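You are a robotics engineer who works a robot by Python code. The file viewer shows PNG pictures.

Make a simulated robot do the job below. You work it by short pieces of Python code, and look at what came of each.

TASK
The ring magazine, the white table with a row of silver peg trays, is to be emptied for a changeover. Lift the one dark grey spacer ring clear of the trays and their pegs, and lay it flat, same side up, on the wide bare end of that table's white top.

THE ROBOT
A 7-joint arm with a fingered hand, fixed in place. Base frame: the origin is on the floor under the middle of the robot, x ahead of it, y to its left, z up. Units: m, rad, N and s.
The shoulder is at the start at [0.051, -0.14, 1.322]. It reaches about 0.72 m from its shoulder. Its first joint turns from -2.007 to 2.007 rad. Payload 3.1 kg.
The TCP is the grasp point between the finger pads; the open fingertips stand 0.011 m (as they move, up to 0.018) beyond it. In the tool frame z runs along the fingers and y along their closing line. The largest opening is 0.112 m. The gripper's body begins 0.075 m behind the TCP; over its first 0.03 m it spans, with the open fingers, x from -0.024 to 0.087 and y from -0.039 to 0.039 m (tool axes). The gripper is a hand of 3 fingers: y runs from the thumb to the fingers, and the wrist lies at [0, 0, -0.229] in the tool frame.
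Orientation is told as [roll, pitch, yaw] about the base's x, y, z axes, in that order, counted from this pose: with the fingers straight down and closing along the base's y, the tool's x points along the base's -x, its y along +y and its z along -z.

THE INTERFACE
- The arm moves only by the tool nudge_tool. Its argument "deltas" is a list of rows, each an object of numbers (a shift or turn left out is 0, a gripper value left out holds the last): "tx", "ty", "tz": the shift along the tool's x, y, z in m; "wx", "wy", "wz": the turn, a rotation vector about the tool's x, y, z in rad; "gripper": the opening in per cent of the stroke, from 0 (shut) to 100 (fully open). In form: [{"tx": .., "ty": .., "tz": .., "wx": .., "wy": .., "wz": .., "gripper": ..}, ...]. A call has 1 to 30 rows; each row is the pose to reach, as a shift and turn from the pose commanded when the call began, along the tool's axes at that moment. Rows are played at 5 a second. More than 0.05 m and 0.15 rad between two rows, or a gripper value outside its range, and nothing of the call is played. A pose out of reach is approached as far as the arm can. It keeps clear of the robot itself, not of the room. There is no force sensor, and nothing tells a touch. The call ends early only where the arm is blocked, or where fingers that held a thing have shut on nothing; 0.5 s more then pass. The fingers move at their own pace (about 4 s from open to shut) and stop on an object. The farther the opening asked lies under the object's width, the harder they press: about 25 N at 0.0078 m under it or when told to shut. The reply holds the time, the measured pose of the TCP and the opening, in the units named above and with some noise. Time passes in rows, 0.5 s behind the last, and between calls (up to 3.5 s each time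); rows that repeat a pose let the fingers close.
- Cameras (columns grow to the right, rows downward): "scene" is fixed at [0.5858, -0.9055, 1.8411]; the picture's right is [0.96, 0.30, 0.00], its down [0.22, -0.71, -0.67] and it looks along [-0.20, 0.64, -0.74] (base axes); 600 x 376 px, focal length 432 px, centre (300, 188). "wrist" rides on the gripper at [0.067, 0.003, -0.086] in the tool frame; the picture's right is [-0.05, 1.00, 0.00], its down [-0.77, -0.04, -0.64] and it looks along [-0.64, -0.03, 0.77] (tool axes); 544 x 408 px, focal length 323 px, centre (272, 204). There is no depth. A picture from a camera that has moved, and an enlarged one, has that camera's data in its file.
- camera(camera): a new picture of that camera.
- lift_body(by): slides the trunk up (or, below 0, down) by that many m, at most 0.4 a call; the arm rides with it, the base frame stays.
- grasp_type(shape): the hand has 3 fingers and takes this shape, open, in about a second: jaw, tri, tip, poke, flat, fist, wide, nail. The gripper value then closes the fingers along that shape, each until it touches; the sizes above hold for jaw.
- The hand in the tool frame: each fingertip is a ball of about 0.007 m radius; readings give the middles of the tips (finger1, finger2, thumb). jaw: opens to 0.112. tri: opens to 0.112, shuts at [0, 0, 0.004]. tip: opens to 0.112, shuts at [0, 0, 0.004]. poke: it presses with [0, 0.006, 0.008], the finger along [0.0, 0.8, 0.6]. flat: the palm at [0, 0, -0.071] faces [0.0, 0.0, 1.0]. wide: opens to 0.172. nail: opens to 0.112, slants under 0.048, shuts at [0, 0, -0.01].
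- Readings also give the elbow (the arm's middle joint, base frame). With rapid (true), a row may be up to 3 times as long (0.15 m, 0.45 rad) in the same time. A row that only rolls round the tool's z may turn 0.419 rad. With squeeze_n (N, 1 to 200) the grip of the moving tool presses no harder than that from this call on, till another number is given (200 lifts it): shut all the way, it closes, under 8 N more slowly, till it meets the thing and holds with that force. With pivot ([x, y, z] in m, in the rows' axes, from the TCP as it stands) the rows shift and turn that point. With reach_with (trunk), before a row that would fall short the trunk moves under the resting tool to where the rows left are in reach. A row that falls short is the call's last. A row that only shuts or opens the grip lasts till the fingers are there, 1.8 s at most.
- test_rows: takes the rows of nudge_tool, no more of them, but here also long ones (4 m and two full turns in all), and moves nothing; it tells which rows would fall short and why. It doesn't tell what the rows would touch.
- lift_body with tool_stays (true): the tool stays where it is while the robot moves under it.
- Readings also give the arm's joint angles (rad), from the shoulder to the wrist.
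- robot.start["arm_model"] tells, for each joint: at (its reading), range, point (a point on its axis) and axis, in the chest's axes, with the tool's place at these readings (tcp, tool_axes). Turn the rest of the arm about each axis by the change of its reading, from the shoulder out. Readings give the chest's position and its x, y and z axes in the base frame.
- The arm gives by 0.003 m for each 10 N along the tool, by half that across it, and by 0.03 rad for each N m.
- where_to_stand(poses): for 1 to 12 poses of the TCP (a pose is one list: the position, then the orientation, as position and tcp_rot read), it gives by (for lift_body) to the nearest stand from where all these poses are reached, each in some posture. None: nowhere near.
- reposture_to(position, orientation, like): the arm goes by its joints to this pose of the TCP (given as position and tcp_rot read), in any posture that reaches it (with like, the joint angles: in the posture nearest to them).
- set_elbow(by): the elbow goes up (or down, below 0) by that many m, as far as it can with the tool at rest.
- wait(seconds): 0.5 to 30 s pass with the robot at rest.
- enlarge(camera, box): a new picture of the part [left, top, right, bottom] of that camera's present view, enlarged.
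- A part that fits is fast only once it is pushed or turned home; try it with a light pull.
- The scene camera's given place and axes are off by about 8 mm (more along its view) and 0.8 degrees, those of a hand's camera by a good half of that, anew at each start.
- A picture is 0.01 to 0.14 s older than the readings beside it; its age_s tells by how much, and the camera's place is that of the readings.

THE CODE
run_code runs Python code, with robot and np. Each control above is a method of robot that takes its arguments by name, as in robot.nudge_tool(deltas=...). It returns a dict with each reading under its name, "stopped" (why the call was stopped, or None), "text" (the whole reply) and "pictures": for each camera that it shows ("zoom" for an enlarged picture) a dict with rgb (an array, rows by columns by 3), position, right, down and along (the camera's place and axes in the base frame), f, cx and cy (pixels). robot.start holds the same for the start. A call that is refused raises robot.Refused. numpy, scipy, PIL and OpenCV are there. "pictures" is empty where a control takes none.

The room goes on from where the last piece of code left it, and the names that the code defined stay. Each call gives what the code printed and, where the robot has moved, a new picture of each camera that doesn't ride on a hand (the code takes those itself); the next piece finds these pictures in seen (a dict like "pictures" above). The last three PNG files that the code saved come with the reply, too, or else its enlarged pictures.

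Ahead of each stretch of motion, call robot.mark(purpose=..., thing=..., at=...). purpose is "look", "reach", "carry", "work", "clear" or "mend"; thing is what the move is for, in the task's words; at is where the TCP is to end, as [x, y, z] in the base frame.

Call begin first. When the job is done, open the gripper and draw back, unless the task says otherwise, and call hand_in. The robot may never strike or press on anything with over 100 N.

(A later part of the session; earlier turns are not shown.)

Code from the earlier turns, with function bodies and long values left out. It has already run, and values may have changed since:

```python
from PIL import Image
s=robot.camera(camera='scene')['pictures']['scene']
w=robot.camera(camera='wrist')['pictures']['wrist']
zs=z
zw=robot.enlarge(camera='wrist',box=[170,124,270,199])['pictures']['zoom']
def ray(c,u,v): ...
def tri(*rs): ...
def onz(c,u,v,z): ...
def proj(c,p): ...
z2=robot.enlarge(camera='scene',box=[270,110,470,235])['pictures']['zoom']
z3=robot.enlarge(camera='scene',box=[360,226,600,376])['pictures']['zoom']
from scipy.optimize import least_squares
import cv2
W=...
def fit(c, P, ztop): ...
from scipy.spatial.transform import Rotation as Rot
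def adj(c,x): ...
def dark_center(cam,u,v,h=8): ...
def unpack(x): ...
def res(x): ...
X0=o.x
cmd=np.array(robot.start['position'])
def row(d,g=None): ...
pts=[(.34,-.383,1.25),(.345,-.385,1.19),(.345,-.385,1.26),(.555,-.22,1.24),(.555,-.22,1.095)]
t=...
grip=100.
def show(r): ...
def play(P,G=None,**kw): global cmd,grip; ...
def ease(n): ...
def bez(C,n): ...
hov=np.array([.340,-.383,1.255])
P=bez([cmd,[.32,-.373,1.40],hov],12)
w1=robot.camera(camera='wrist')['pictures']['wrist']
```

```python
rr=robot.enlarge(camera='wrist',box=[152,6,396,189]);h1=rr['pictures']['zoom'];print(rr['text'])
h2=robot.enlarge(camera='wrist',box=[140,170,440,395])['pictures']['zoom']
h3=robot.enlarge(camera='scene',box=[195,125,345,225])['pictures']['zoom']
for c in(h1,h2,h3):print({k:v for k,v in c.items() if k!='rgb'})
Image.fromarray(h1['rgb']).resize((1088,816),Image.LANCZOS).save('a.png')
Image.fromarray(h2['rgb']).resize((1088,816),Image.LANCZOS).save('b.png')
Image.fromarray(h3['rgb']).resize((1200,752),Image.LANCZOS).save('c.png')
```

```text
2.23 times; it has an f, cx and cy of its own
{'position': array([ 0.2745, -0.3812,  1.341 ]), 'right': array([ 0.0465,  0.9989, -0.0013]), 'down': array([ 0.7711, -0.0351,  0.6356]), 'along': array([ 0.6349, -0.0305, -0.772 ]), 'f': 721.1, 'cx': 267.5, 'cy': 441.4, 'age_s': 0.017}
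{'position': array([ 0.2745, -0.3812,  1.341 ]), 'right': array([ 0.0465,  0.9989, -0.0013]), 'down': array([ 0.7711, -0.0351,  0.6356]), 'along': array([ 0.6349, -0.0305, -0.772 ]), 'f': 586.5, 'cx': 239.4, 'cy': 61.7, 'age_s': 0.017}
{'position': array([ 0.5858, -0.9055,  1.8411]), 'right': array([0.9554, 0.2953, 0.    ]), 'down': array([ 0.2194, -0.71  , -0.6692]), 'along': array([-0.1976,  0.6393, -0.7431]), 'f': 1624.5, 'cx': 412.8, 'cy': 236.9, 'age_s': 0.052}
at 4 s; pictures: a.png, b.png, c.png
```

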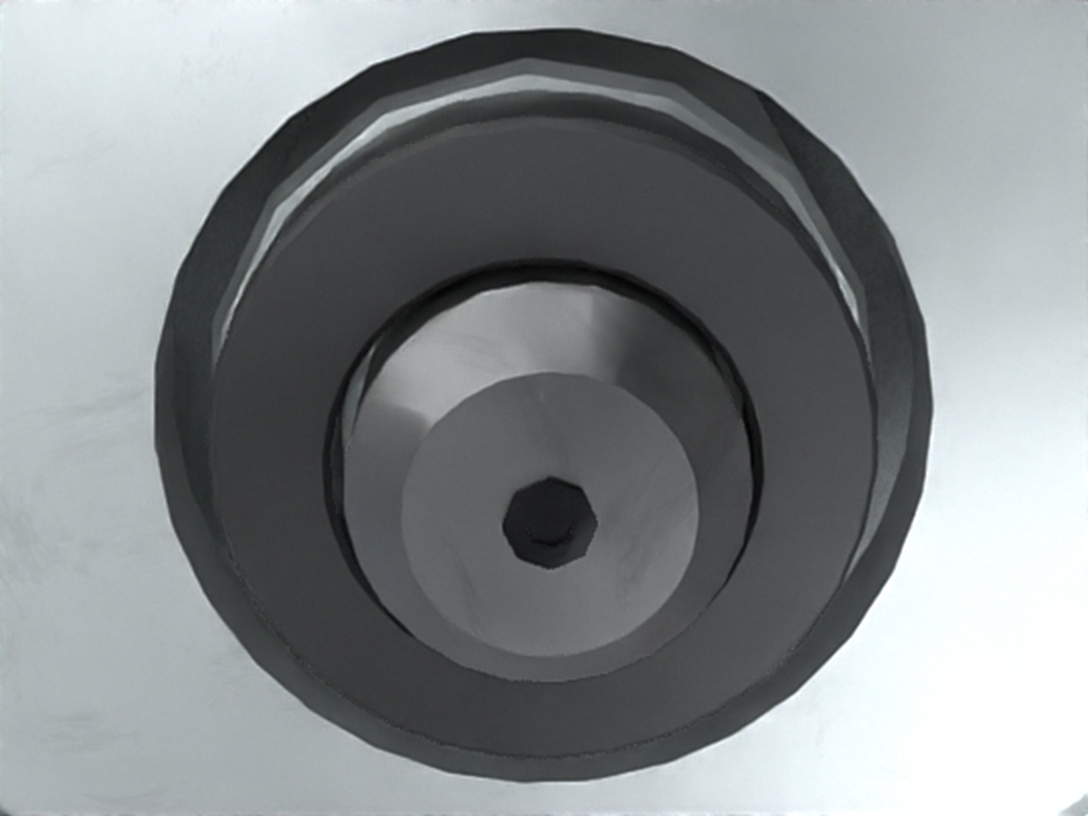

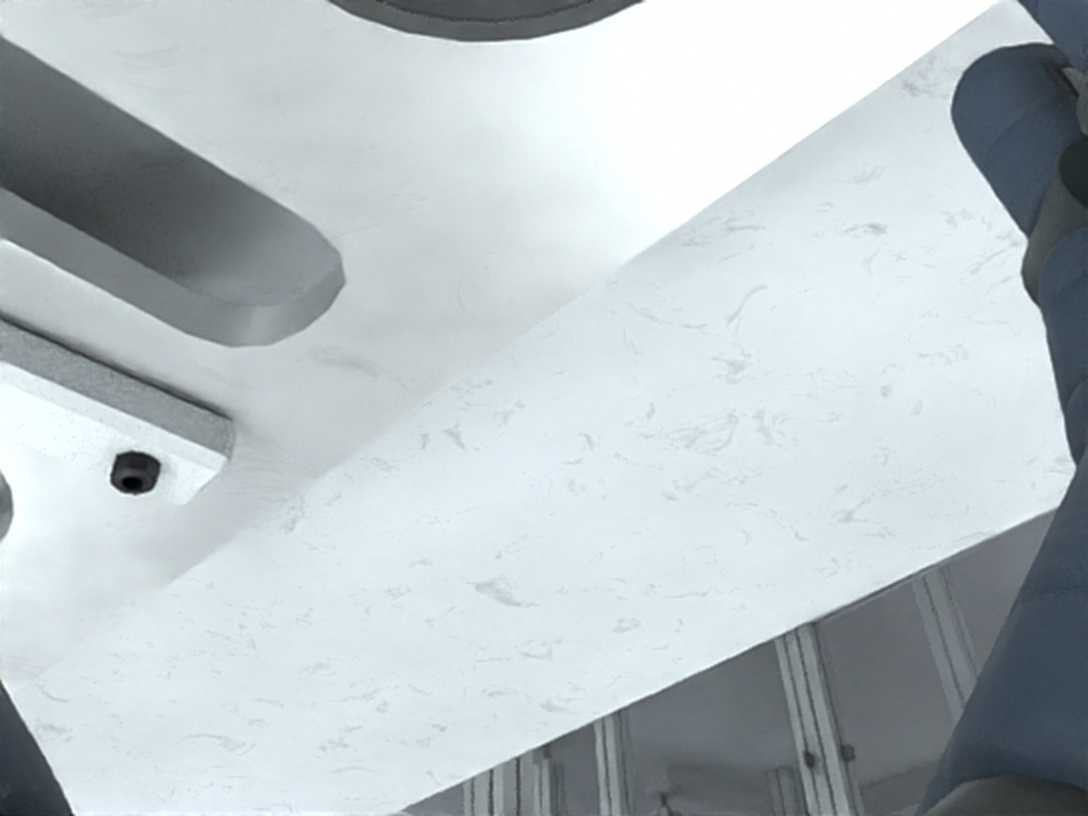

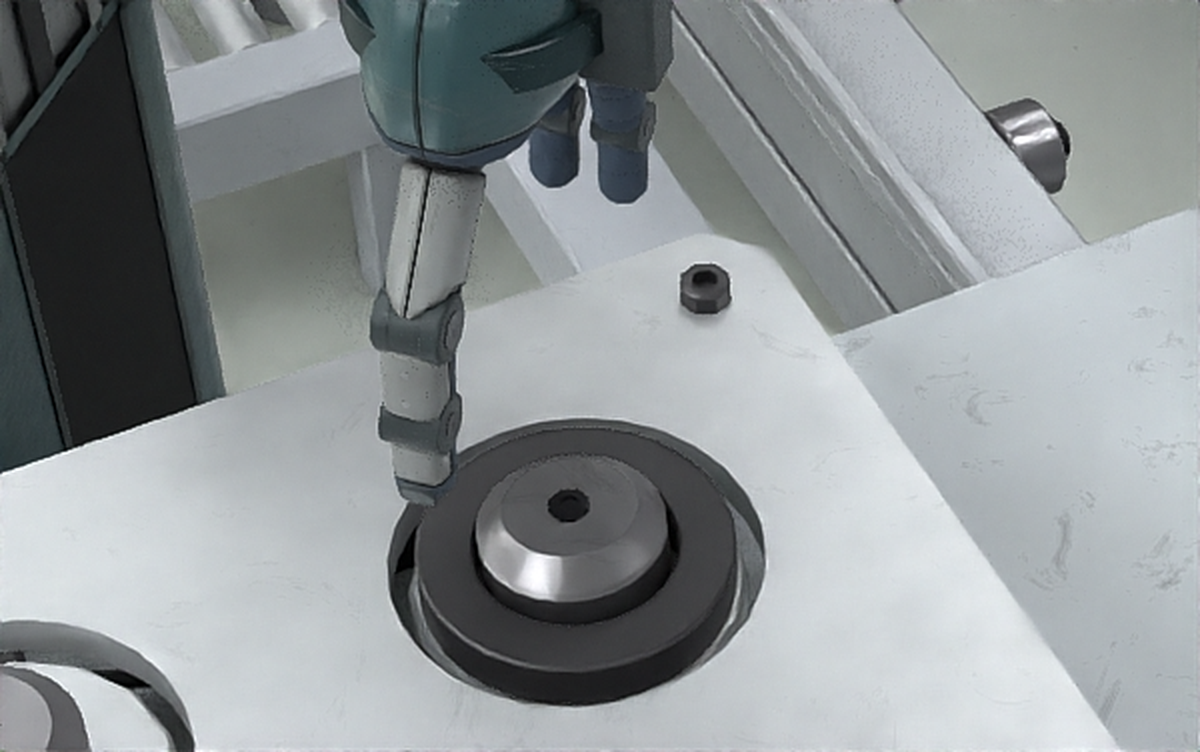

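```python
H1=dict(pocket=[(155,400),(160,350),(178,275),(220,195),(290,120),(375,64),(480,33),(580,28),(680,50),(765,93),(840,162),(895,240),(925,325),(933,410),(922,490),(895,570),(850,637),(790,697),(720,740),(650,768),(560,782),(470,777),(385,752),(310,710),(245,650),(195,580),(165,500)],
 ring=[(211,450),(220,365),(255,275),(320,197),(410,140),(530,116),(640,130),(740,182),(815,260),(862,355),(877,450),(862,550),(815,637),(740,707),(650,747),(550,758),(440,743),(350,700),(275,630),(228,545)],
 inner=[(323,470),(335,400),(375,330),(450,277),(540,257),(630,273),(705,325),(750,400),(764,470),(752,545),(335,550)],
 cham=[(343,480),(362,400),(410,330),(480,291),(545,281),(620,296),(690,345),(738,420),(752,490),(730,575),(680,638),(610,675),(545,682),(470,668),(400,620),(358,555)],
 top=[(402,510),(420,445),(475,392),(550,372),(625,392),(680,445),(699,515),(680,585),(625,637),(550,657),(475,637),(420,582)])
tcp1=np.array([.3413,-.3829,1.2545]);Rt=Rot.from_euler('xyz',[-.002,0,.002]).as_matrix()@np.diag([-1,1,-1])
tips1=tcp1+np.array([[.01,.055,.004],[-.01,.055,.004],[0,-.0565,.003]])@Rt.T
print(proj(h3,tips1)*2,proj(w1,tips1)*2)
sil=[[(829,310),(838,286),(860,271),(885,267),(835,333)],[(806,400),(813,378),(835,365),(811,418)],[(277,378),(268,355),(245,341),(215,341)]]
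pairs2=[((z3,275,152.5),(h2,249,296),'T'),((z3,141.5,30),(h2,352,216),'T'),((z3,320,103),(h2,313,312.5),'T'),((z2,301,300),(h2,435,114.5),'T'),((z2,42,156),(w1,458.5,107),'S'),((s,332.5,251),(h2,66.5,241),'B')]
def res2(x):
    r=res(x[:35]);a,b,C,G,H=unpack(x);b2=b+x[35:41]
    c=adj(h1,b2)
    for n in H1:
        cc=C[1] if n in('ring','inner') else C[0]
        for u,v in H1[n]:
            p=onz(c,u/2,v/2,G[n][0]);r.append((np.hypot(*(p[:2]-cc))-G[n][1])/.0003)
    for p,q,k in pairs2:
        P_=onz(adj(p[0],a),p[1],p[2],H[k]);o_,d=ray(adj(q[0],b2),q[1],q[2])
        r+=list(np.cross(P_-o_,d)/(.002 if k=='T' else .001))
    r+=list((proj(adj(h3,a),tips1)*2-np.array([(554,164),(623,179),(423,480)])).ravel()/5)
    for t,ss in zip(tips1,sil):
        for u,v in ss:
            o_,d=ray(adj(w1,b2),u/2,v/2);r.append((np.linalg.norm(np.cross(t-o_,d))-.007)/.0015)
    r+=list(x[35:38]/.0007)+list(x[38:41]/.002)
    return r
o=least_squares(res2,np.r_[X0,np.zeros(6)],loss='soft_l1');print(np.std(o.fun))
for t in unpack(o.x):print(t)
print(o.x[35:]);print(np.sqrt(np.diag(np.linalg.inv(o.jac.T@o.jac))))
print(np.round(o.fun[-43:],1));X1=o.x
```

```text
[[550.479  206.4869]
 [621.9056 221.8333]
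 [428.5445 514.9733]] [[891.0089 310.3595]
 [858.7181 406.1909]
 [230.4133 389.8707]]
1.3441504043873094
[ 0.0066 -0.0005 -0.0033 -0.0065 -0.0041  0.0133]
[ 0.001   0.0005  0.0036  0.0002  0.0047 -0.001 ]
[[ 0.3524 -0.3824]
 [ 0.353  -0.3827]
 [ 0.2368 -0.4997]
 [ 0.5428 -0.5734]]
{'pocket': array([1.1594, 0.0515]), 'ring': array([1.1641, 0.0436]), 'inner': array([1.1654, 0.0288]), 'cham': array([1.1713, 0.0262]), 'top': array([1.1791, 0.0183]), 'base': array([1.1501, 0.0261])}
{'T': np.float64(1.058832140971804), 'S': np.float64(1.1650015156743547), 'B': np.float64(1.1777903431058443)}
[-0.0005  0.0002  0.0005  0.0036  0.0074  0.0008]
[0.0043 0.003  0.0031 0.0034 0.0035 0.0051 0.0012 0.0011 0.0013 0.0022
 0.0021 0.0042 0.0007 0.0007 0.0007 0.0007 0.001  0.001  0.0016 0.0014
 0.0011 0.0002 0.0011 0.0002 0.0011 0.0002 0.0011 0.0001 0.0011 0.0001
 0.0014 0.0003 0.0021 0.0014 0.0012 0.0008 0.0007 0.0009 0.0031 0.003
 0.0019]
[-0.2  1.2 -0.4 -0.5  0.7 -0.4  0.1  1.2  0.4  0.4 -0.2  0.3 -0.6 -0.3
 -0.4 -0.  -0.2  0.1  0.1 -0.   0.5  0.2  0.8 -2.  -0.  -0.4 -0.8 -0.7
  0.4 -0.1 -0.2 -0.4  0.   0.3  0.5  0.5  0.5 -0.8  0.3  0.8  1.8  3.7
  0.4]
at 4 s; pictures: none, as the robot has not moved
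```

```python
for zt in(1.175,1.18,1.185):
    print('--',zt);fit(zw,W,zt);fit(h1,H1,zt)
robot.mark(purpose='reach',thing='dark grey spacer ring',at=[.352,-.382,1.171])
tgt=np.array([.351,-.382,1.184])
r2=play(bez([cmd,[.351,-.382,1.225],tgt],7))
w2=robot.camera(camera='wrist')['pictures']['wrist']
print({k:v for k,v in w2.items() if k!='rgb'})
s2=robot.enlarge(camera='scene',box=[207,150,327,235])['pictures']['zoom']
Image.fromarray(w2['rgb']).resize((1088,816),Image.LANCZOS).save('a.png')
Image.fromarray(s2['rgb']).resize((1200,752),Image.LANCZOS).save('b.png')
```

```text
-- 1.175
[ 0.3531 -0.3827] 0.00034930154533094294
pocket [1.1581 0.0514]
ring [1.163  0.0435]
inner [1.1636 0.0286]
cham [1.1678 0.0271]
top [1.1698 0.0187]
[ 0.3536 -0.3838] 0.0004052310385201528
pocket [1.1587 0.0509]
ring [1.1642 0.043 ]
inner [1.1651 0.0285]
cham [1.1686 0.0264]
top [1.1699 0.0186]
-- 1.18
[ 0.3498 -0.3815] 0.0003444729366037027
pocket [1.1634 0.0507]
ring [1.1681 0.0429]
inner [1.1688 0.0282]
cham [1.1729 0.0267]
top [1.17   0.0184]
[ 0.3512 -0.3837] 0.0003930252844674245
pocket [1.1642 0.0494]
ring [1.1695 0.0417]
inner [1.1704 0.0277]
cham [1.1737 0.0256]
top [1.1285 0.018 ]
-- 1.185
[ 0.3465 -0.3804] 0.00033964432801656075
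pocket [1.1686 0.05  ]
ring [1.1733 0.0423]
inner [1.174  0.0278]
cham [1.178  0.0263]
top [1.17   0.0182]
[ 0.3488 -0.3837] 0.0003808195301883753
pocket [1.1697 0.0479]
ring [1.1749 0.0404]
inner [1.1757 0.0268]
cham [1.1789 0.0248]
top [1.17   0.0175]
time: 5.2
position: [0.3526, -0.3819, 1.1836]
tcp_rot: [-0.001, 0.0, 0.002]
grip_width: 0.0942
shape: jaw
fingertips: [[0.0097, 0.0555, 0.0042], [-0.0108, 0.0546, 0.0043], [0.0002, -0.0571, 0.0031]]
joint angles: [1.454, -0.737, 0.602, 1.581, 0.0, 0.958, -2.29]
elbow: [0.1994, -0.2469, 1.5195]
joints allow a turn about the tool's z of: [5.585, -0.698]
trunk travel left (down, up): [-0.919, 0.071]
chest position: [0.0006, -0.0022, 1.3422]
chest axes: [[1.0, 0.0, -0.0004], [0.0, 1.0, 0.0014], [0.0004, -0.0014, 1.0]] 
stopped None
{'position': array([ 0.2859, -0.38  ,  1.2721]), 'right': array([0.0447, 0.999 , 0.0028]), 'down': array([ 0.7719, -0.0363,  0.6347]), 'along': array([ 0.6342, -0.0262, -0.7728]), 'f': 323.4, 'cx': 272.0, 'cy': 204.0, 'age_s': 0.047}
at 5 s; pictures: scene, a.png, b.png
```

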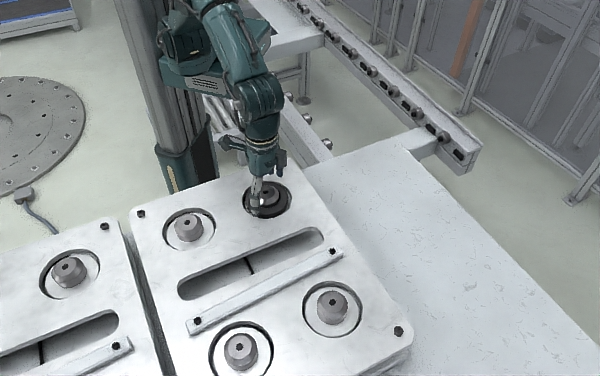

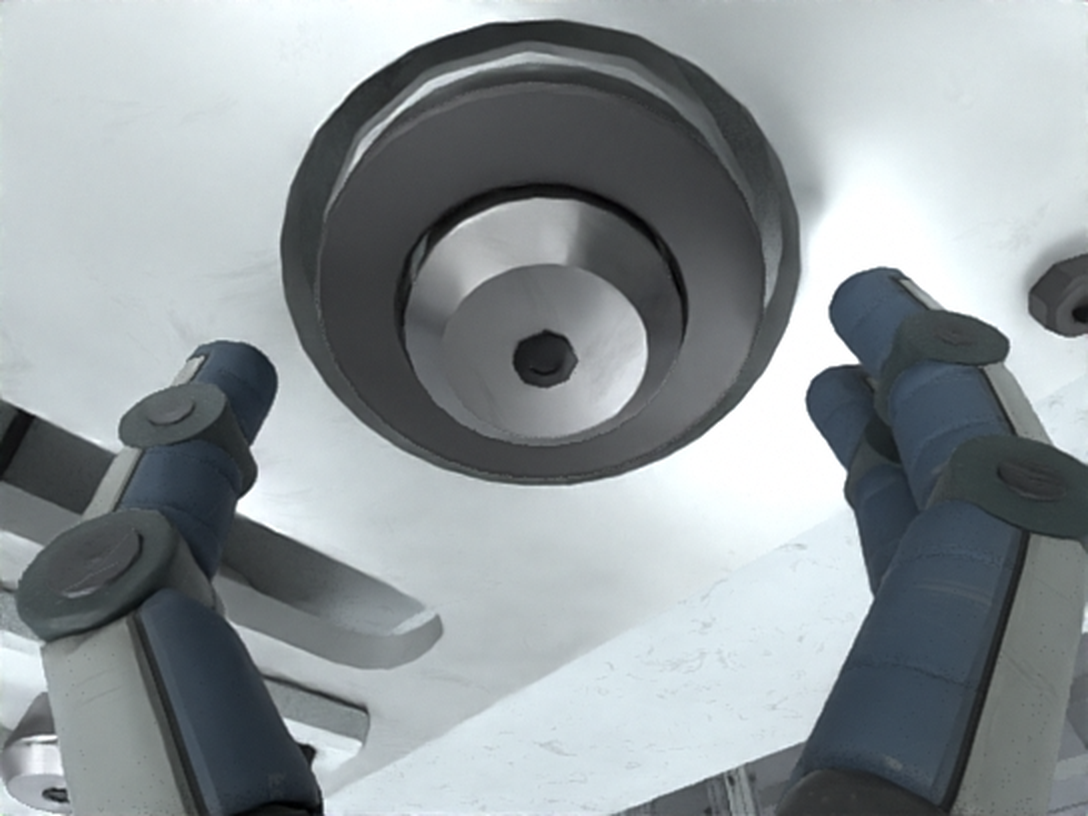

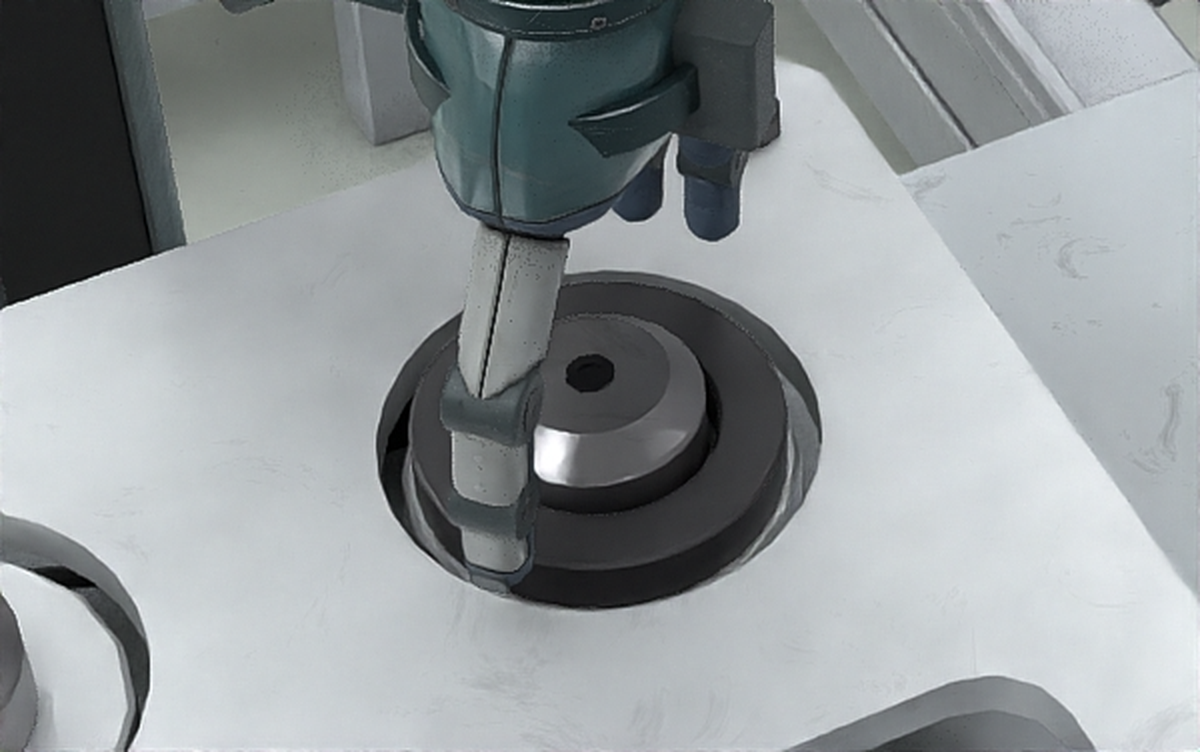

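```python
for i in range(3):
    rr=robot.camera(camera='wrist');c=rr['pictures']['wrist'];print(c['position'],c['along'],rr.get('position'))
H2=dict(pocket=[(280,255),(288,195),(315,133),(365,78),(437,38),(495,23),(555,19),(630,32),(700,68),(755,122),(789,185),(801,250),(793,310),(765,372),(720,420),(665,457),(575,483),(480,480),(400,448),(335,395),(295,330)],
 ring=[(318,275),(328,215),(360,158),(415,111),(480,87),(540,81),(610,92),(680,126),(735,183),(762,245),(763,305),(740,368),(690,426),(620,466),(545,478),(470,468),(400,432),(350,380),(325,325)],
 cham=[(404,320),(420,262),(465,217),(540,196),(610,211),(660,253),(682,320),(668,375),(620,425),(545,446),(470,429),(420,380)],
 top=[(443,345),(458,302),(495,274),(545,264),(595,276),(632,307),(648,352),(635,393),(595,428),(545,439),(490,425),(455,390)])
tcp2=np.array([.3526,-.3819,1.1836])
tips2=tcp2+np.array([[.01,.055,.004],[-.01,.055,.004],[0,-.0565,.003]])@Rt.T
def res3(x):
    r=res2(x[:41]);a,b,C,G,H=unpack(x);b3=b+x[41:47]
    r=r[:-6]
    c=adj(w2,b3)
    for n in H2:
        cc=C[1] if n in('ring','inner') else C[0]
        for u,v in H2[n]:
            p=onz(c,u/2,v/2,G[n][0]);r.append((np.hypot(*(p[:2]-cc))-G[n][1])/.0004)
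    for t,ss in zip(tips2,sil):
        for u,v in ss:
            o_,d=ray(c,u/2,v/2);r.append((np.linalg.norm(np.cross(t-o_,d))-.007)/.0015)
    r+=list((proj(adj(s2,a),tips2)*2-np.array([(635,195),(712,213),(495,567)])).ravel()/5)
    # same mount in all three views
    cams=[adj(w,b),adj(w1,b+x[35:41]),c];T=[np.array(robot.start['position']),tcp1,tcp2]
    off=np.array([k['position']-t for k,t in zip(cams,T)]);r+=list(((off-off.mean(0))/.0005).ravel())
    for key in('along','right'):
        v=np.array([k[key] for k in cams]);r+=list(((v-v.mean(0))/.002).ravel())
    return r
o=least_squares(res3,np.r_[X1,np.zeros(6)],loss='soft_l1');print(np.std(o.fun))
for t in unpack(o.x):print(t)
print(o.x[35:]);print(np.round(o.fun[-46:],1));X2=o.x
```

```text
[ 0.2859 -0.38    1.2721] [ 0.6342 -0.0262 -0.7728] None
[ 0.2859 -0.38    1.2721] [ 0.6342 -0.0262 -0.7728] None
[ 0.2859 -0.38    1.2721] [ 0.6342 -0.0262 -0.7728] None
1.2794031397728316
[ 0.0056 -0.0016 -0.0026 -0.0068 -0.0049  0.0114]
[ 0.0015  0.001   0.0041  0.0002  0.0066 -0.0026]
[[ 0.3526 -0.3825]
 [ 0.3532 -0.3828]
 [ 0.2366 -0.4999]
 [ 0.5429 -0.574 ]]
{'pocket': array([1.1588, 0.0516]), 'ring': array([1.1634, 0.0437]), 'inner': array([1.1648, 0.0288]), 'cham': array([1.1707, 0.0263]), 'top': array([1.1783, 0.0185]), 'base': array([1.1495, 0.0261])}
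{'T': np.float64(1.0573659191038007), 'S': np.float64(1.1641178821084308), 'B': np.float64(1.1770224942185155)}
[-0.0007 -0.0005  0.      0.005   0.0076  0.0019 -0.0011 -0.0004 -0.0013
  0.0015  0.0072  0.0001]
[-0.3 -0.7 -1.  -0.7  0.3 -0.4 -0.5 -0.6 -0.1  0.3  0.5  0.5  0.5  0.1
  0.2  0.6  0.3  1.3 -2.7  0.4 -0.8 -0.3  0.1  0.1 -0.5 -0.5  0.8  0.8
  2.  -1.1  1.6 -0.9  0.5 -0.7 -1.1  0.7 -0.9  0.1  0.  -1.2 -0.1 -0.
  0.4 -0.1  0.   0.7]
at 5 s; pictures: none, as the robot has not moved
```

```python
robot.mark(purpose='reach',thing='dark grey spacer ring',at=[.353,-.3826,1.169])
r3=play(bez([cmd,[.3513,-.3826,1.169]],5))
w3=robot.camera(camera='wrist')['pictures']['wrist']
s3=robot.enlarge(camera='scene',box=[207,150,327,235])['pictures']['zoom']
Image.fromarray(w3['rgb']).resize((1088,816),Image.LANCZOS).save('a.png')
Image.fromarray(s3['rgb']).resize((1200,752),Image.LANCZOS).save('b.png')
```

```text
time: 6.6
position: [0.3528, -0.3811, 1.1689]
tcp_rot: [-0.001, 0.0, 0.002]
grip_width: 0.0942
shape: jaw
fingertips: [[0.0097, 0.0555, 0.0042], [-0.0108, 0.0546, 0.0043], [0.0002, -0.0571, 0.0031]]
joint angles: [1.503, -0.798, 0.651, 1.566, 0.0, 0.923, -2.278]
elbow: [0.1978, -0.2489, 1.5092]
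joints allow a turn about the tool's z of: [5.585, -0.698]
trunk travel left (down, up): [-0.919, 0.071]
chest position: [0.0005, -0.0021, 1.342]
chest axes: [[1.0, 0.0, -0.0004], [0.0, 1.0, 0.0014], [0.0004, -0.0014, 1.0]] 
stopped None
at 7 s; pictures: scene, a.png, b.png
```

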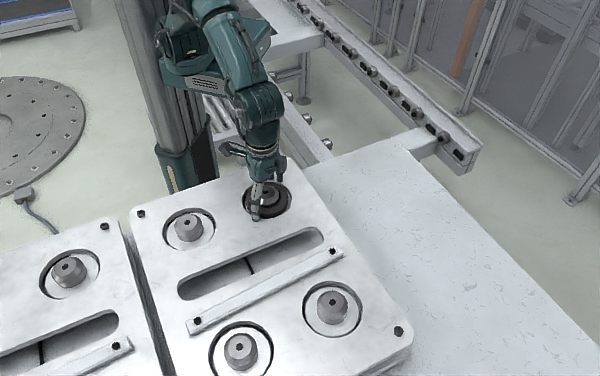

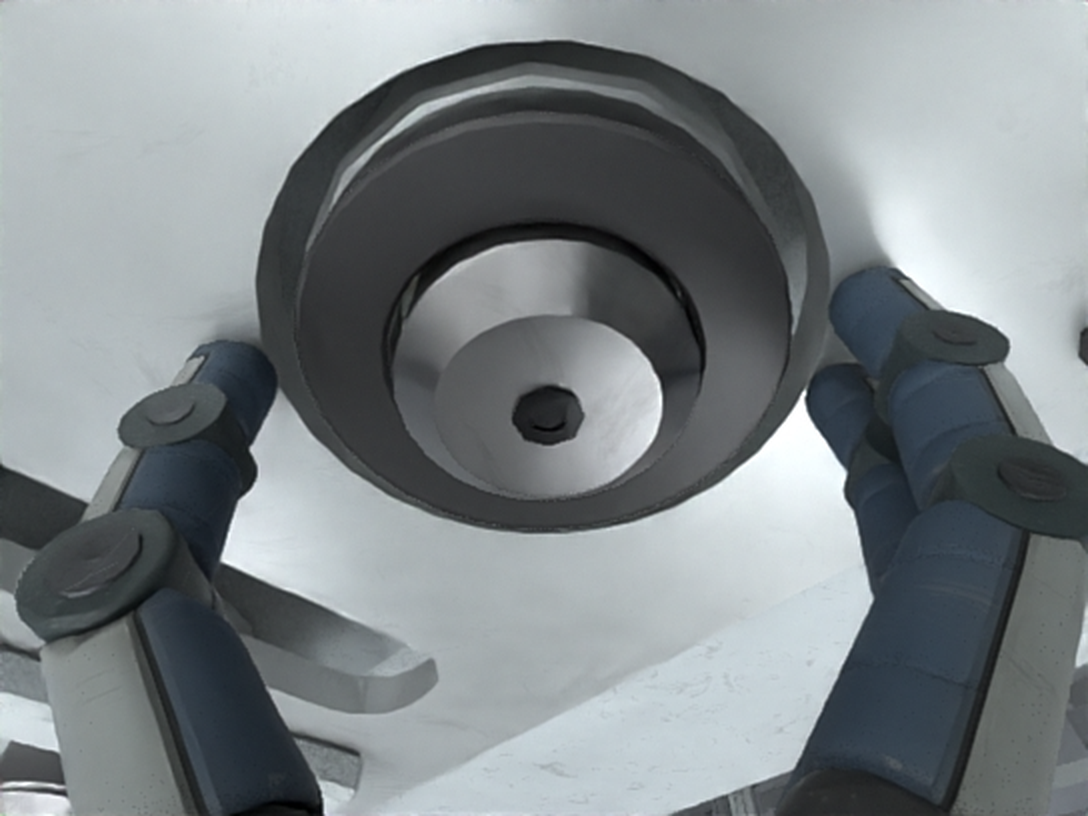

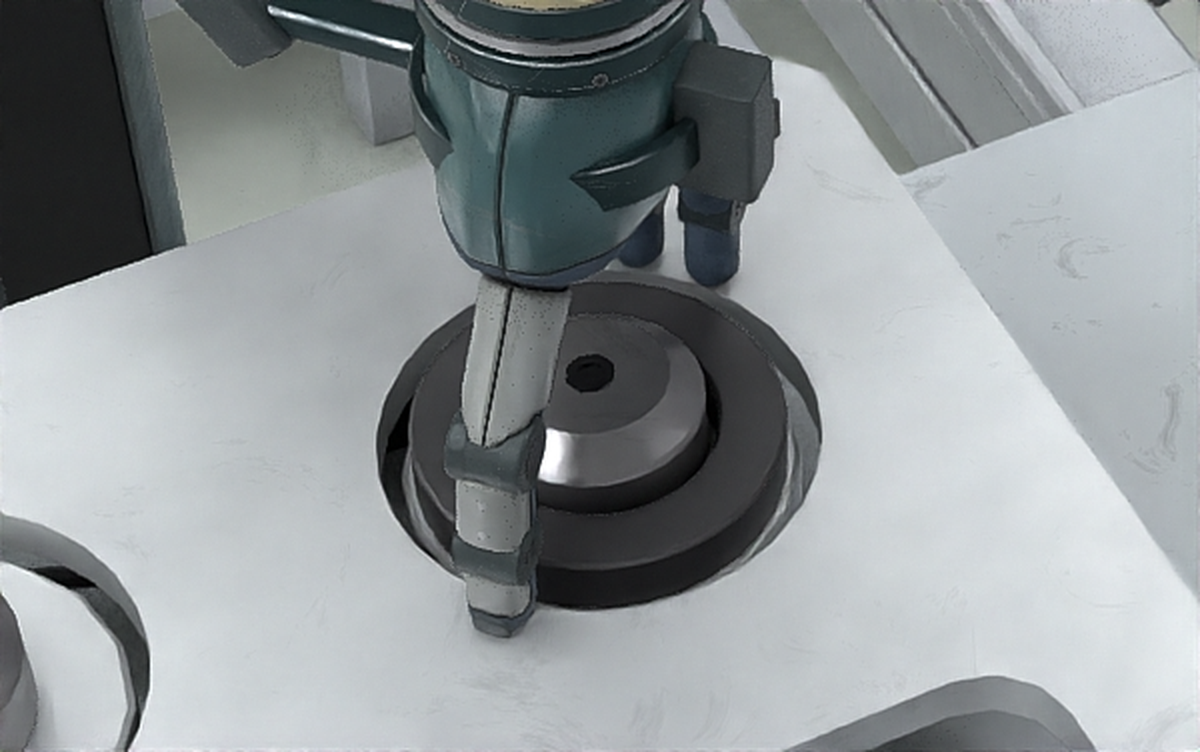

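```python
r4=play([cmd+[0,-.0003,-.001],cmd+[0,-.0005,-.002]])
w4=robot.camera(camera='wrist')['pictures']['wrist']
s4=robot.enlarge(camera='scene',box=[207,150,327,235])['pictures']['zoom']
def shift(a,b,box):
    l,t,r_,bt=box;A=cv2.cvtColor(a['rgb'],cv2.COLOR_RGB2GRAY).astype(np.float32);B=cv2.cvtColor(b['rgb'],cv2.COLOR_RGB2GRAY).astype(np.float32)
    M=np.array([[1,0,l],[0,1,t]],np.float32)
    _,M=cv2.findTransformECC(A[t:bt,l:r_].copy(),B,M,cv2.MOTION_TRANSLATION,(3,100,1e-6),None,3);return M[:,2]-[l,t]
print(shift(s3,s4,(220,30,380,140)),shift(s3,s4,(220,220,275,322)),shift(w3,w4,(245,180,305,235)))
print('expected',proj(s4,[.353,-.42,1.25-.002])-proj(s4,[.353,-.42,1.25]),proj(w3,[.3526,-.3825,1.1803])-proj(w3,[.3526,-.3825,1.1783]))
Image.fromarray(w4['rgb']).resize((1088,816),Image.LANCZOS).save('a.png')
Image.fromarray(s4['rgb']).resize((1200,752),Image.LANCZOS).save('b.png')
```

```text
time: 7.1
position: [0.3527, -0.3814, 1.1684]
tcp_rot: [-0.001, 0.0, 0.002]
grip_width: 0.0942
shape: jaw
fingertips: [[0.0097, 0.0555, 0.0042], [-0.0108, 0.0546, 0.0043], [0.0002, -0.0571, 0.0031]]
joint angles: [1.503, -0.796, 0.654, 1.566, 0.0, 0.922, -2.279]
elbow: [0.1975, -0.2494, 1.5108]
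joints allow a turn about the tool's z of: [5.585, -0.698]
trunk travel left (down, up): [-0.919, 0.071]
chest position: [0.0002, -0.0019, 1.342]
chest axes: [[1.0, 0.0, -0.0002], [0.0, 1.0, 0.0011], [0.0002, -0.0011, 1.0]] 
stopped None
[-0.1134  0.8953] [-0.1066  0.5521] [0.743  1.2822]
expected [0.354  3.2098] [0.0015 4.2196]
at 7 s; pictures: scene, a.png, b.png
```

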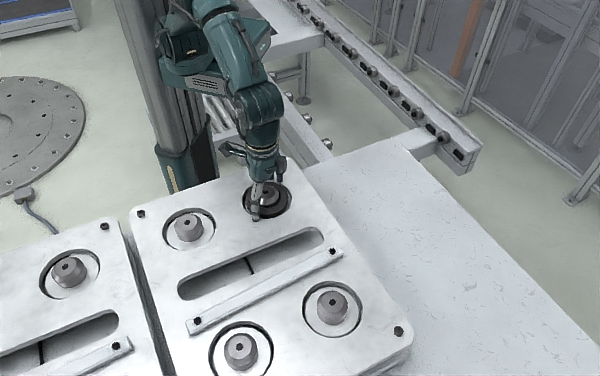

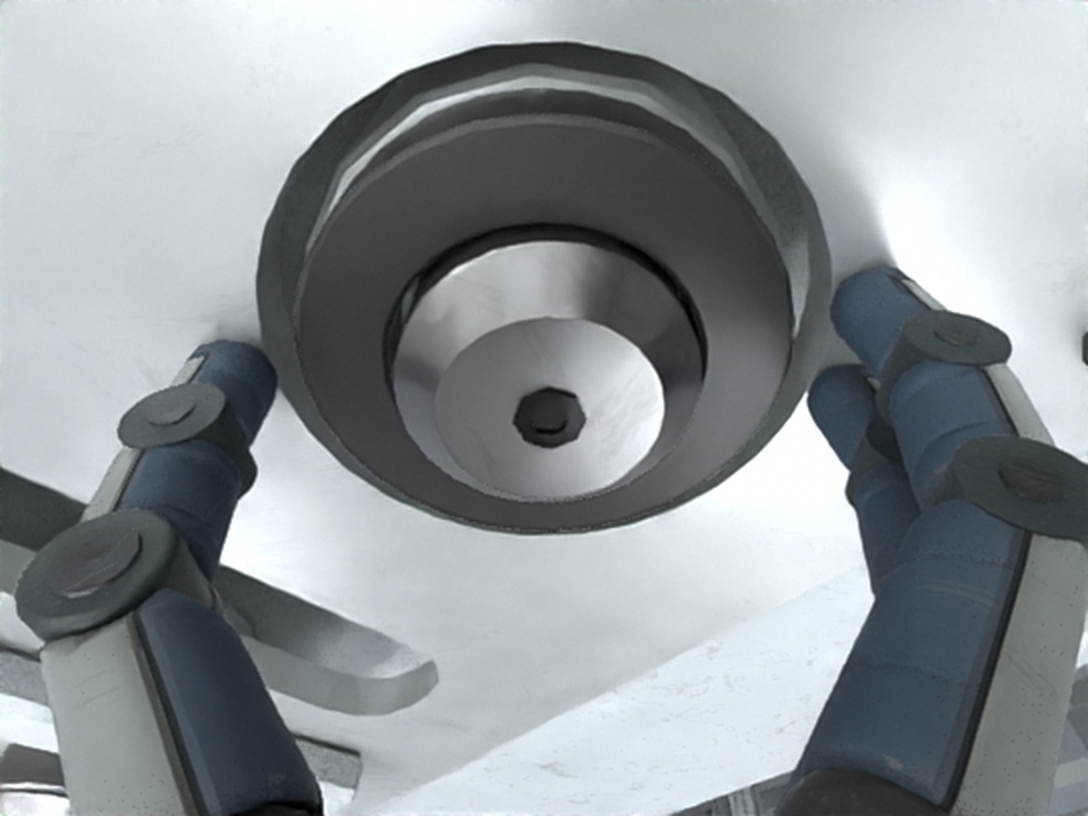

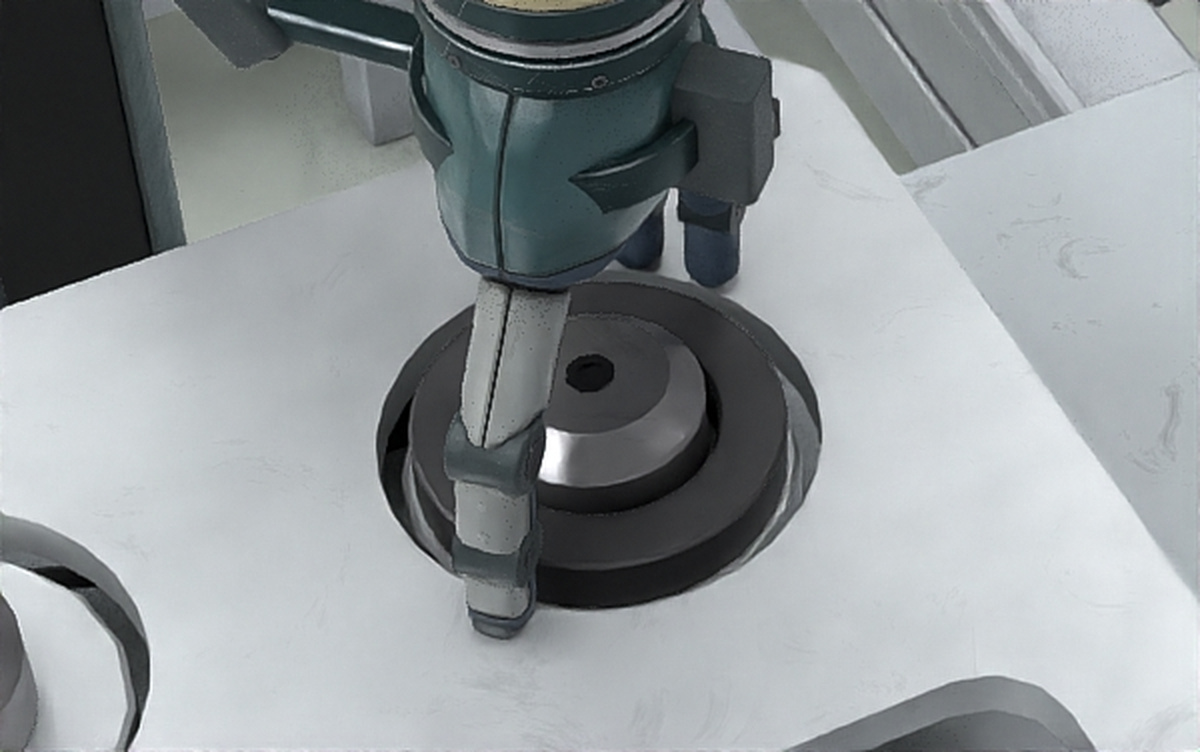

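```python
r5=play([cmd]*3,[60]*3)
w5=robot.camera(camera='wrist')['pictures']['wrist']
s5=robot.enlarge(camera='scene',box=[207,150,327,235])['pictures']['zoom']
Image.fromarray(w5['rgb']).resize((1088,816),Image.LANCZOS).save('a.png')
Image.fromarray(s5['rgb']).resize((1200,752),Image.LANCZOS).save('b.png')
```

```text
time: 8.8
position: [0.3514, -0.3803, 1.1691]
tcp_rot: [-0.003, 0.0, 0.003]
grip_width: 0.0749
shape: jaw
fingertips: [[0.01, 0.0453, 0.0034], [-0.0105, 0.0448, 0.0038], [-0.0002, -0.0494, 0.0033]]
joint angles: [1.503, -0.798, 0.649, 1.567, -0.003, 0.92, -2.274]
elbow: [0.1987, -0.2503, 1.5073]
joints allow a turn about the tool's z of: [5.585, -0.698]
trunk travel left (down, up): [-0.919, 0.071]
chest position: [-0.0008, -0.0004, 1.3411]
chest axes: [[1.0, 0.0, 0.0002], [0.0, 1.0, 0.0001], [-0.0002, -0.0001, 1.0]] 
stopped None
at 9 s; pictures: scene, a.png, b.png
```

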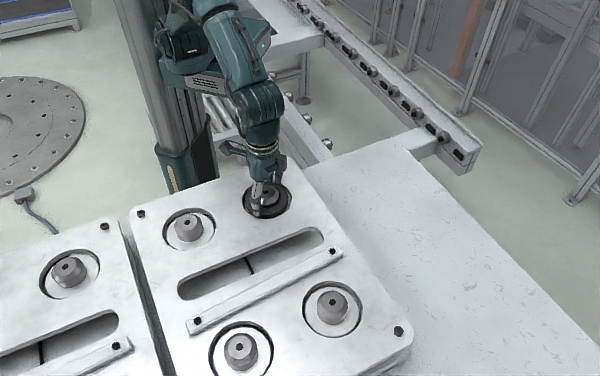

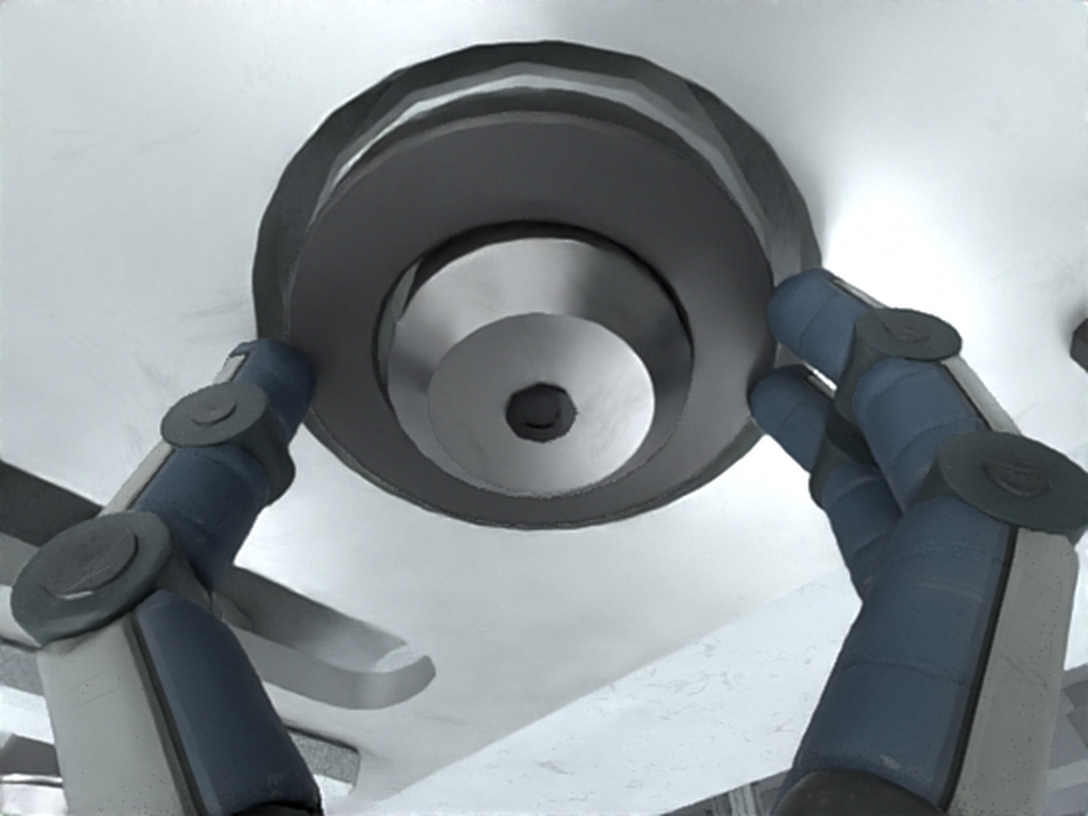

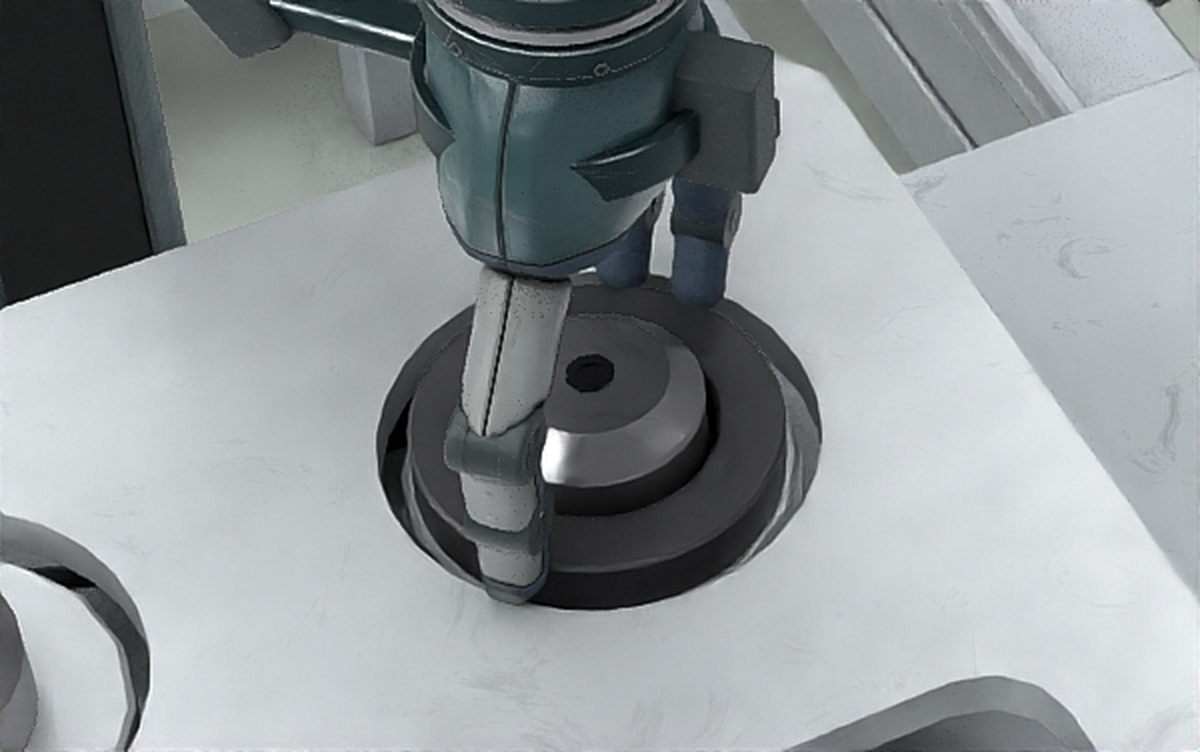

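```python
robot.mark(purpose='carry',thing='dark grey spacer ring',at=[.545,-.215,1.078])
c0=cmd.copy()
r6=play([c0+[0,0,d] for d in(.002,.004,.007,.010,.012)])
w6=robot.camera(camera='wrist')['pictures']['wrist']
s6=robot.enlarge(camera='scene',box=[207,150,327,235])['pictures']['zoom']
Image.fromarray(w6['rgb']).resize((1088,816),Image.LANCZOS).save('a.png')
Image.fromarray(s6['rgb']).resize((1200,752),Image.LANCZOS).save('b.png')
```

```text
time: 10.2
position: [0.3525, -0.3821, 1.1778]
tcp_rot: [0.001, 0.0, 0.0]
grip_width: 0.0623
shape: jaw
fingertips: [[0.0103, 0.0352, 0.005], [-0.0098, 0.0359, 0.0048], [0.0001, -0.0373, 0.0037]]
joint angles: [1.497, -0.789, 0.632, 1.555, 0.0, 0.953, -2.279]
elbow: [0.1977, -0.2456, 1.5113]
joints allow a turn about the tool's z of: [5.585, -0.698]
trunk travel left (down, up): [-0.919, 0.071]
chest position: [0.0008, -0.0014, 1.3413]
chest axes: [[1.0, 0.0, -0.0003], [0.0, 1.0, 0.0013], [0.0003, -0.0013, 1.0]]
stopped in row 5: the held thing left the tool; the commanded pose is now the measured one 
stopped stopped in row 5: the held thing left the tool; the commanded pose is now the measured one
at 10 s; pictures: scene, a.png, b.png
```

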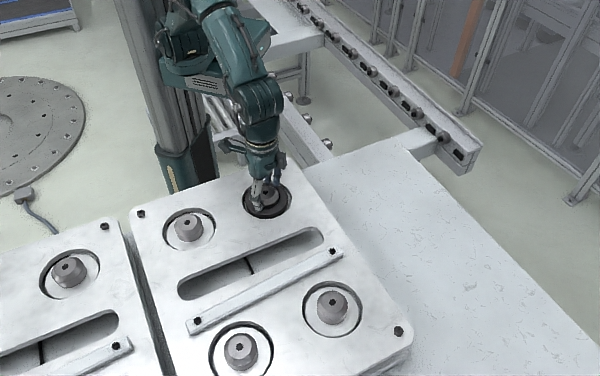

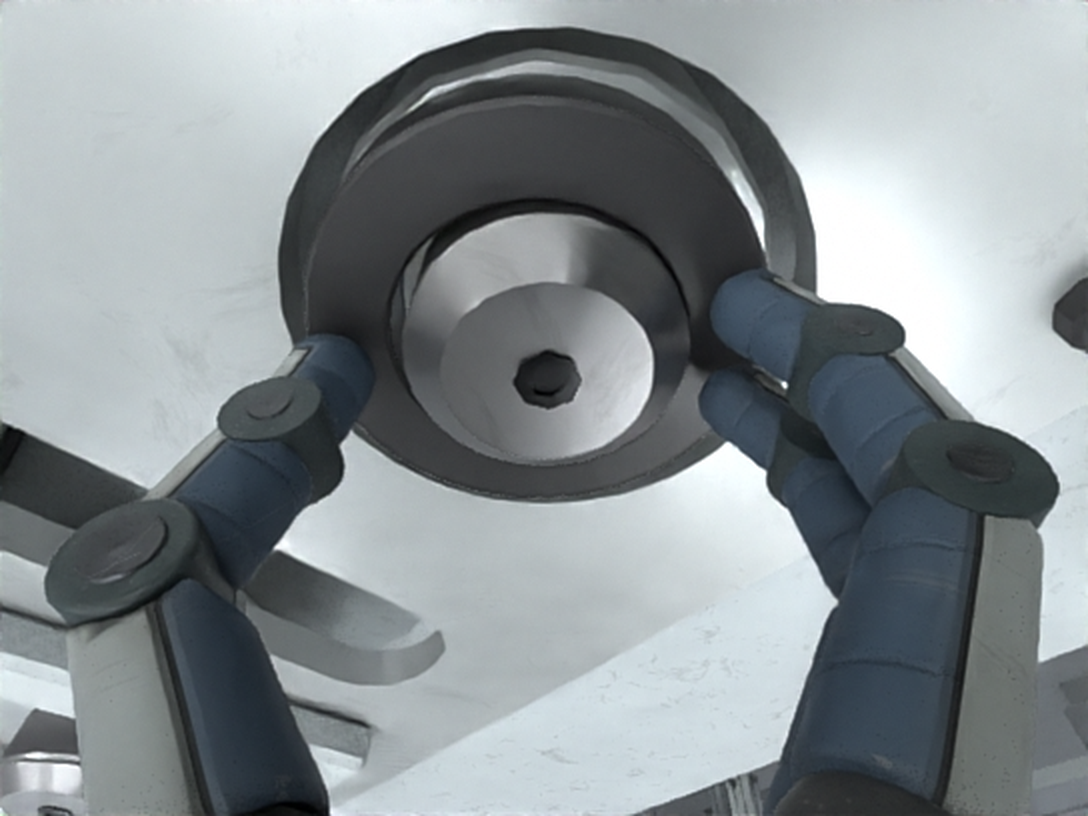

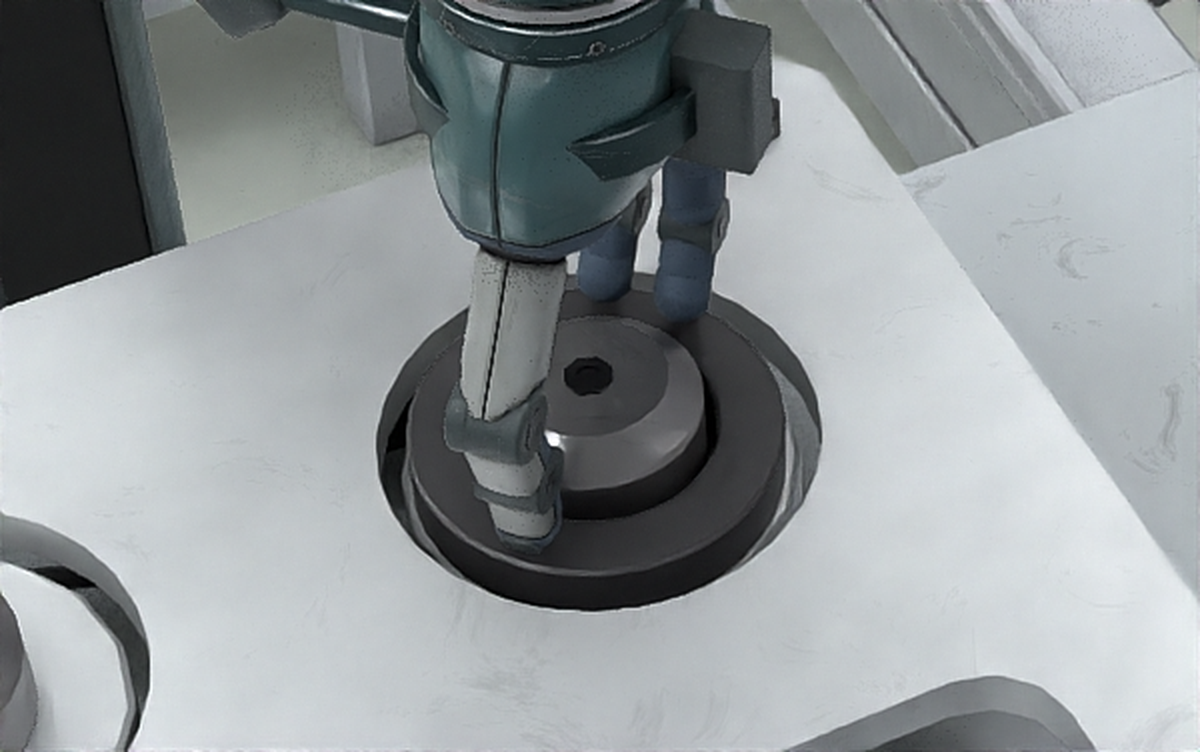

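```python
cmd=np.array(r6['position'])
zs6=robot.enlarge(camera='scene',box=[217,165,317,235])['pictures']['zoom']
s6b=robot.enlarge(camera='scene',box=[207,150,327,235])['pictures']['zoom']
for nm,box in dict(peg=(280,172,315,200),pocketR=(400,200,420,250),pocket2=(0,250,85,340),slot=(430,335,545,374)).items():
    print(nm,shift(s4,s5,box),shift(s4,s6,box),shift(s4,s6b,box))
g1=robot.enlarge(camera='wrist',box=[320,105,460,210])['pictures']['zoom']
g2=robot.enlarge(camera='wrist',box=[90,130,230,235])['pictures']['zoom']
g3=robot.enlarge(camera='wrist',box=[112,10,432,250])['pictures']['zoom']
Image.fromarray(np.vstack([zs['rgb'],zs6['rgb']])).resize((900,1128),Image.LANCZOS).save('a.png')
Image.fromarray(np.hstack([g2['rgb'],g1['rgb']])).resize((1632,612),Image.LANCZOS).save('b.png')
Image.fromarray(g3['rgb']).resize((1088,816),Image.LANCZOS).save('c.png')
```

```text
peg [-0.0392  0.0231] [-0.8553  1.2795] [-0.8366  1.2818]
pocketR [-0.0196  0.0049] [0.0052 0.0459] [ 0.0045 -0.1133]
pocket2 [ 0.0281 -0.0118] [0.003  0.0075] [-0.0123 -0.0059]
slot [-0.0195 -0.0068] [ 0.0171 -0.0273] [ 0.0663 -0.008 ]
at 10 s; pictures: a.png, b.png, c.png
```

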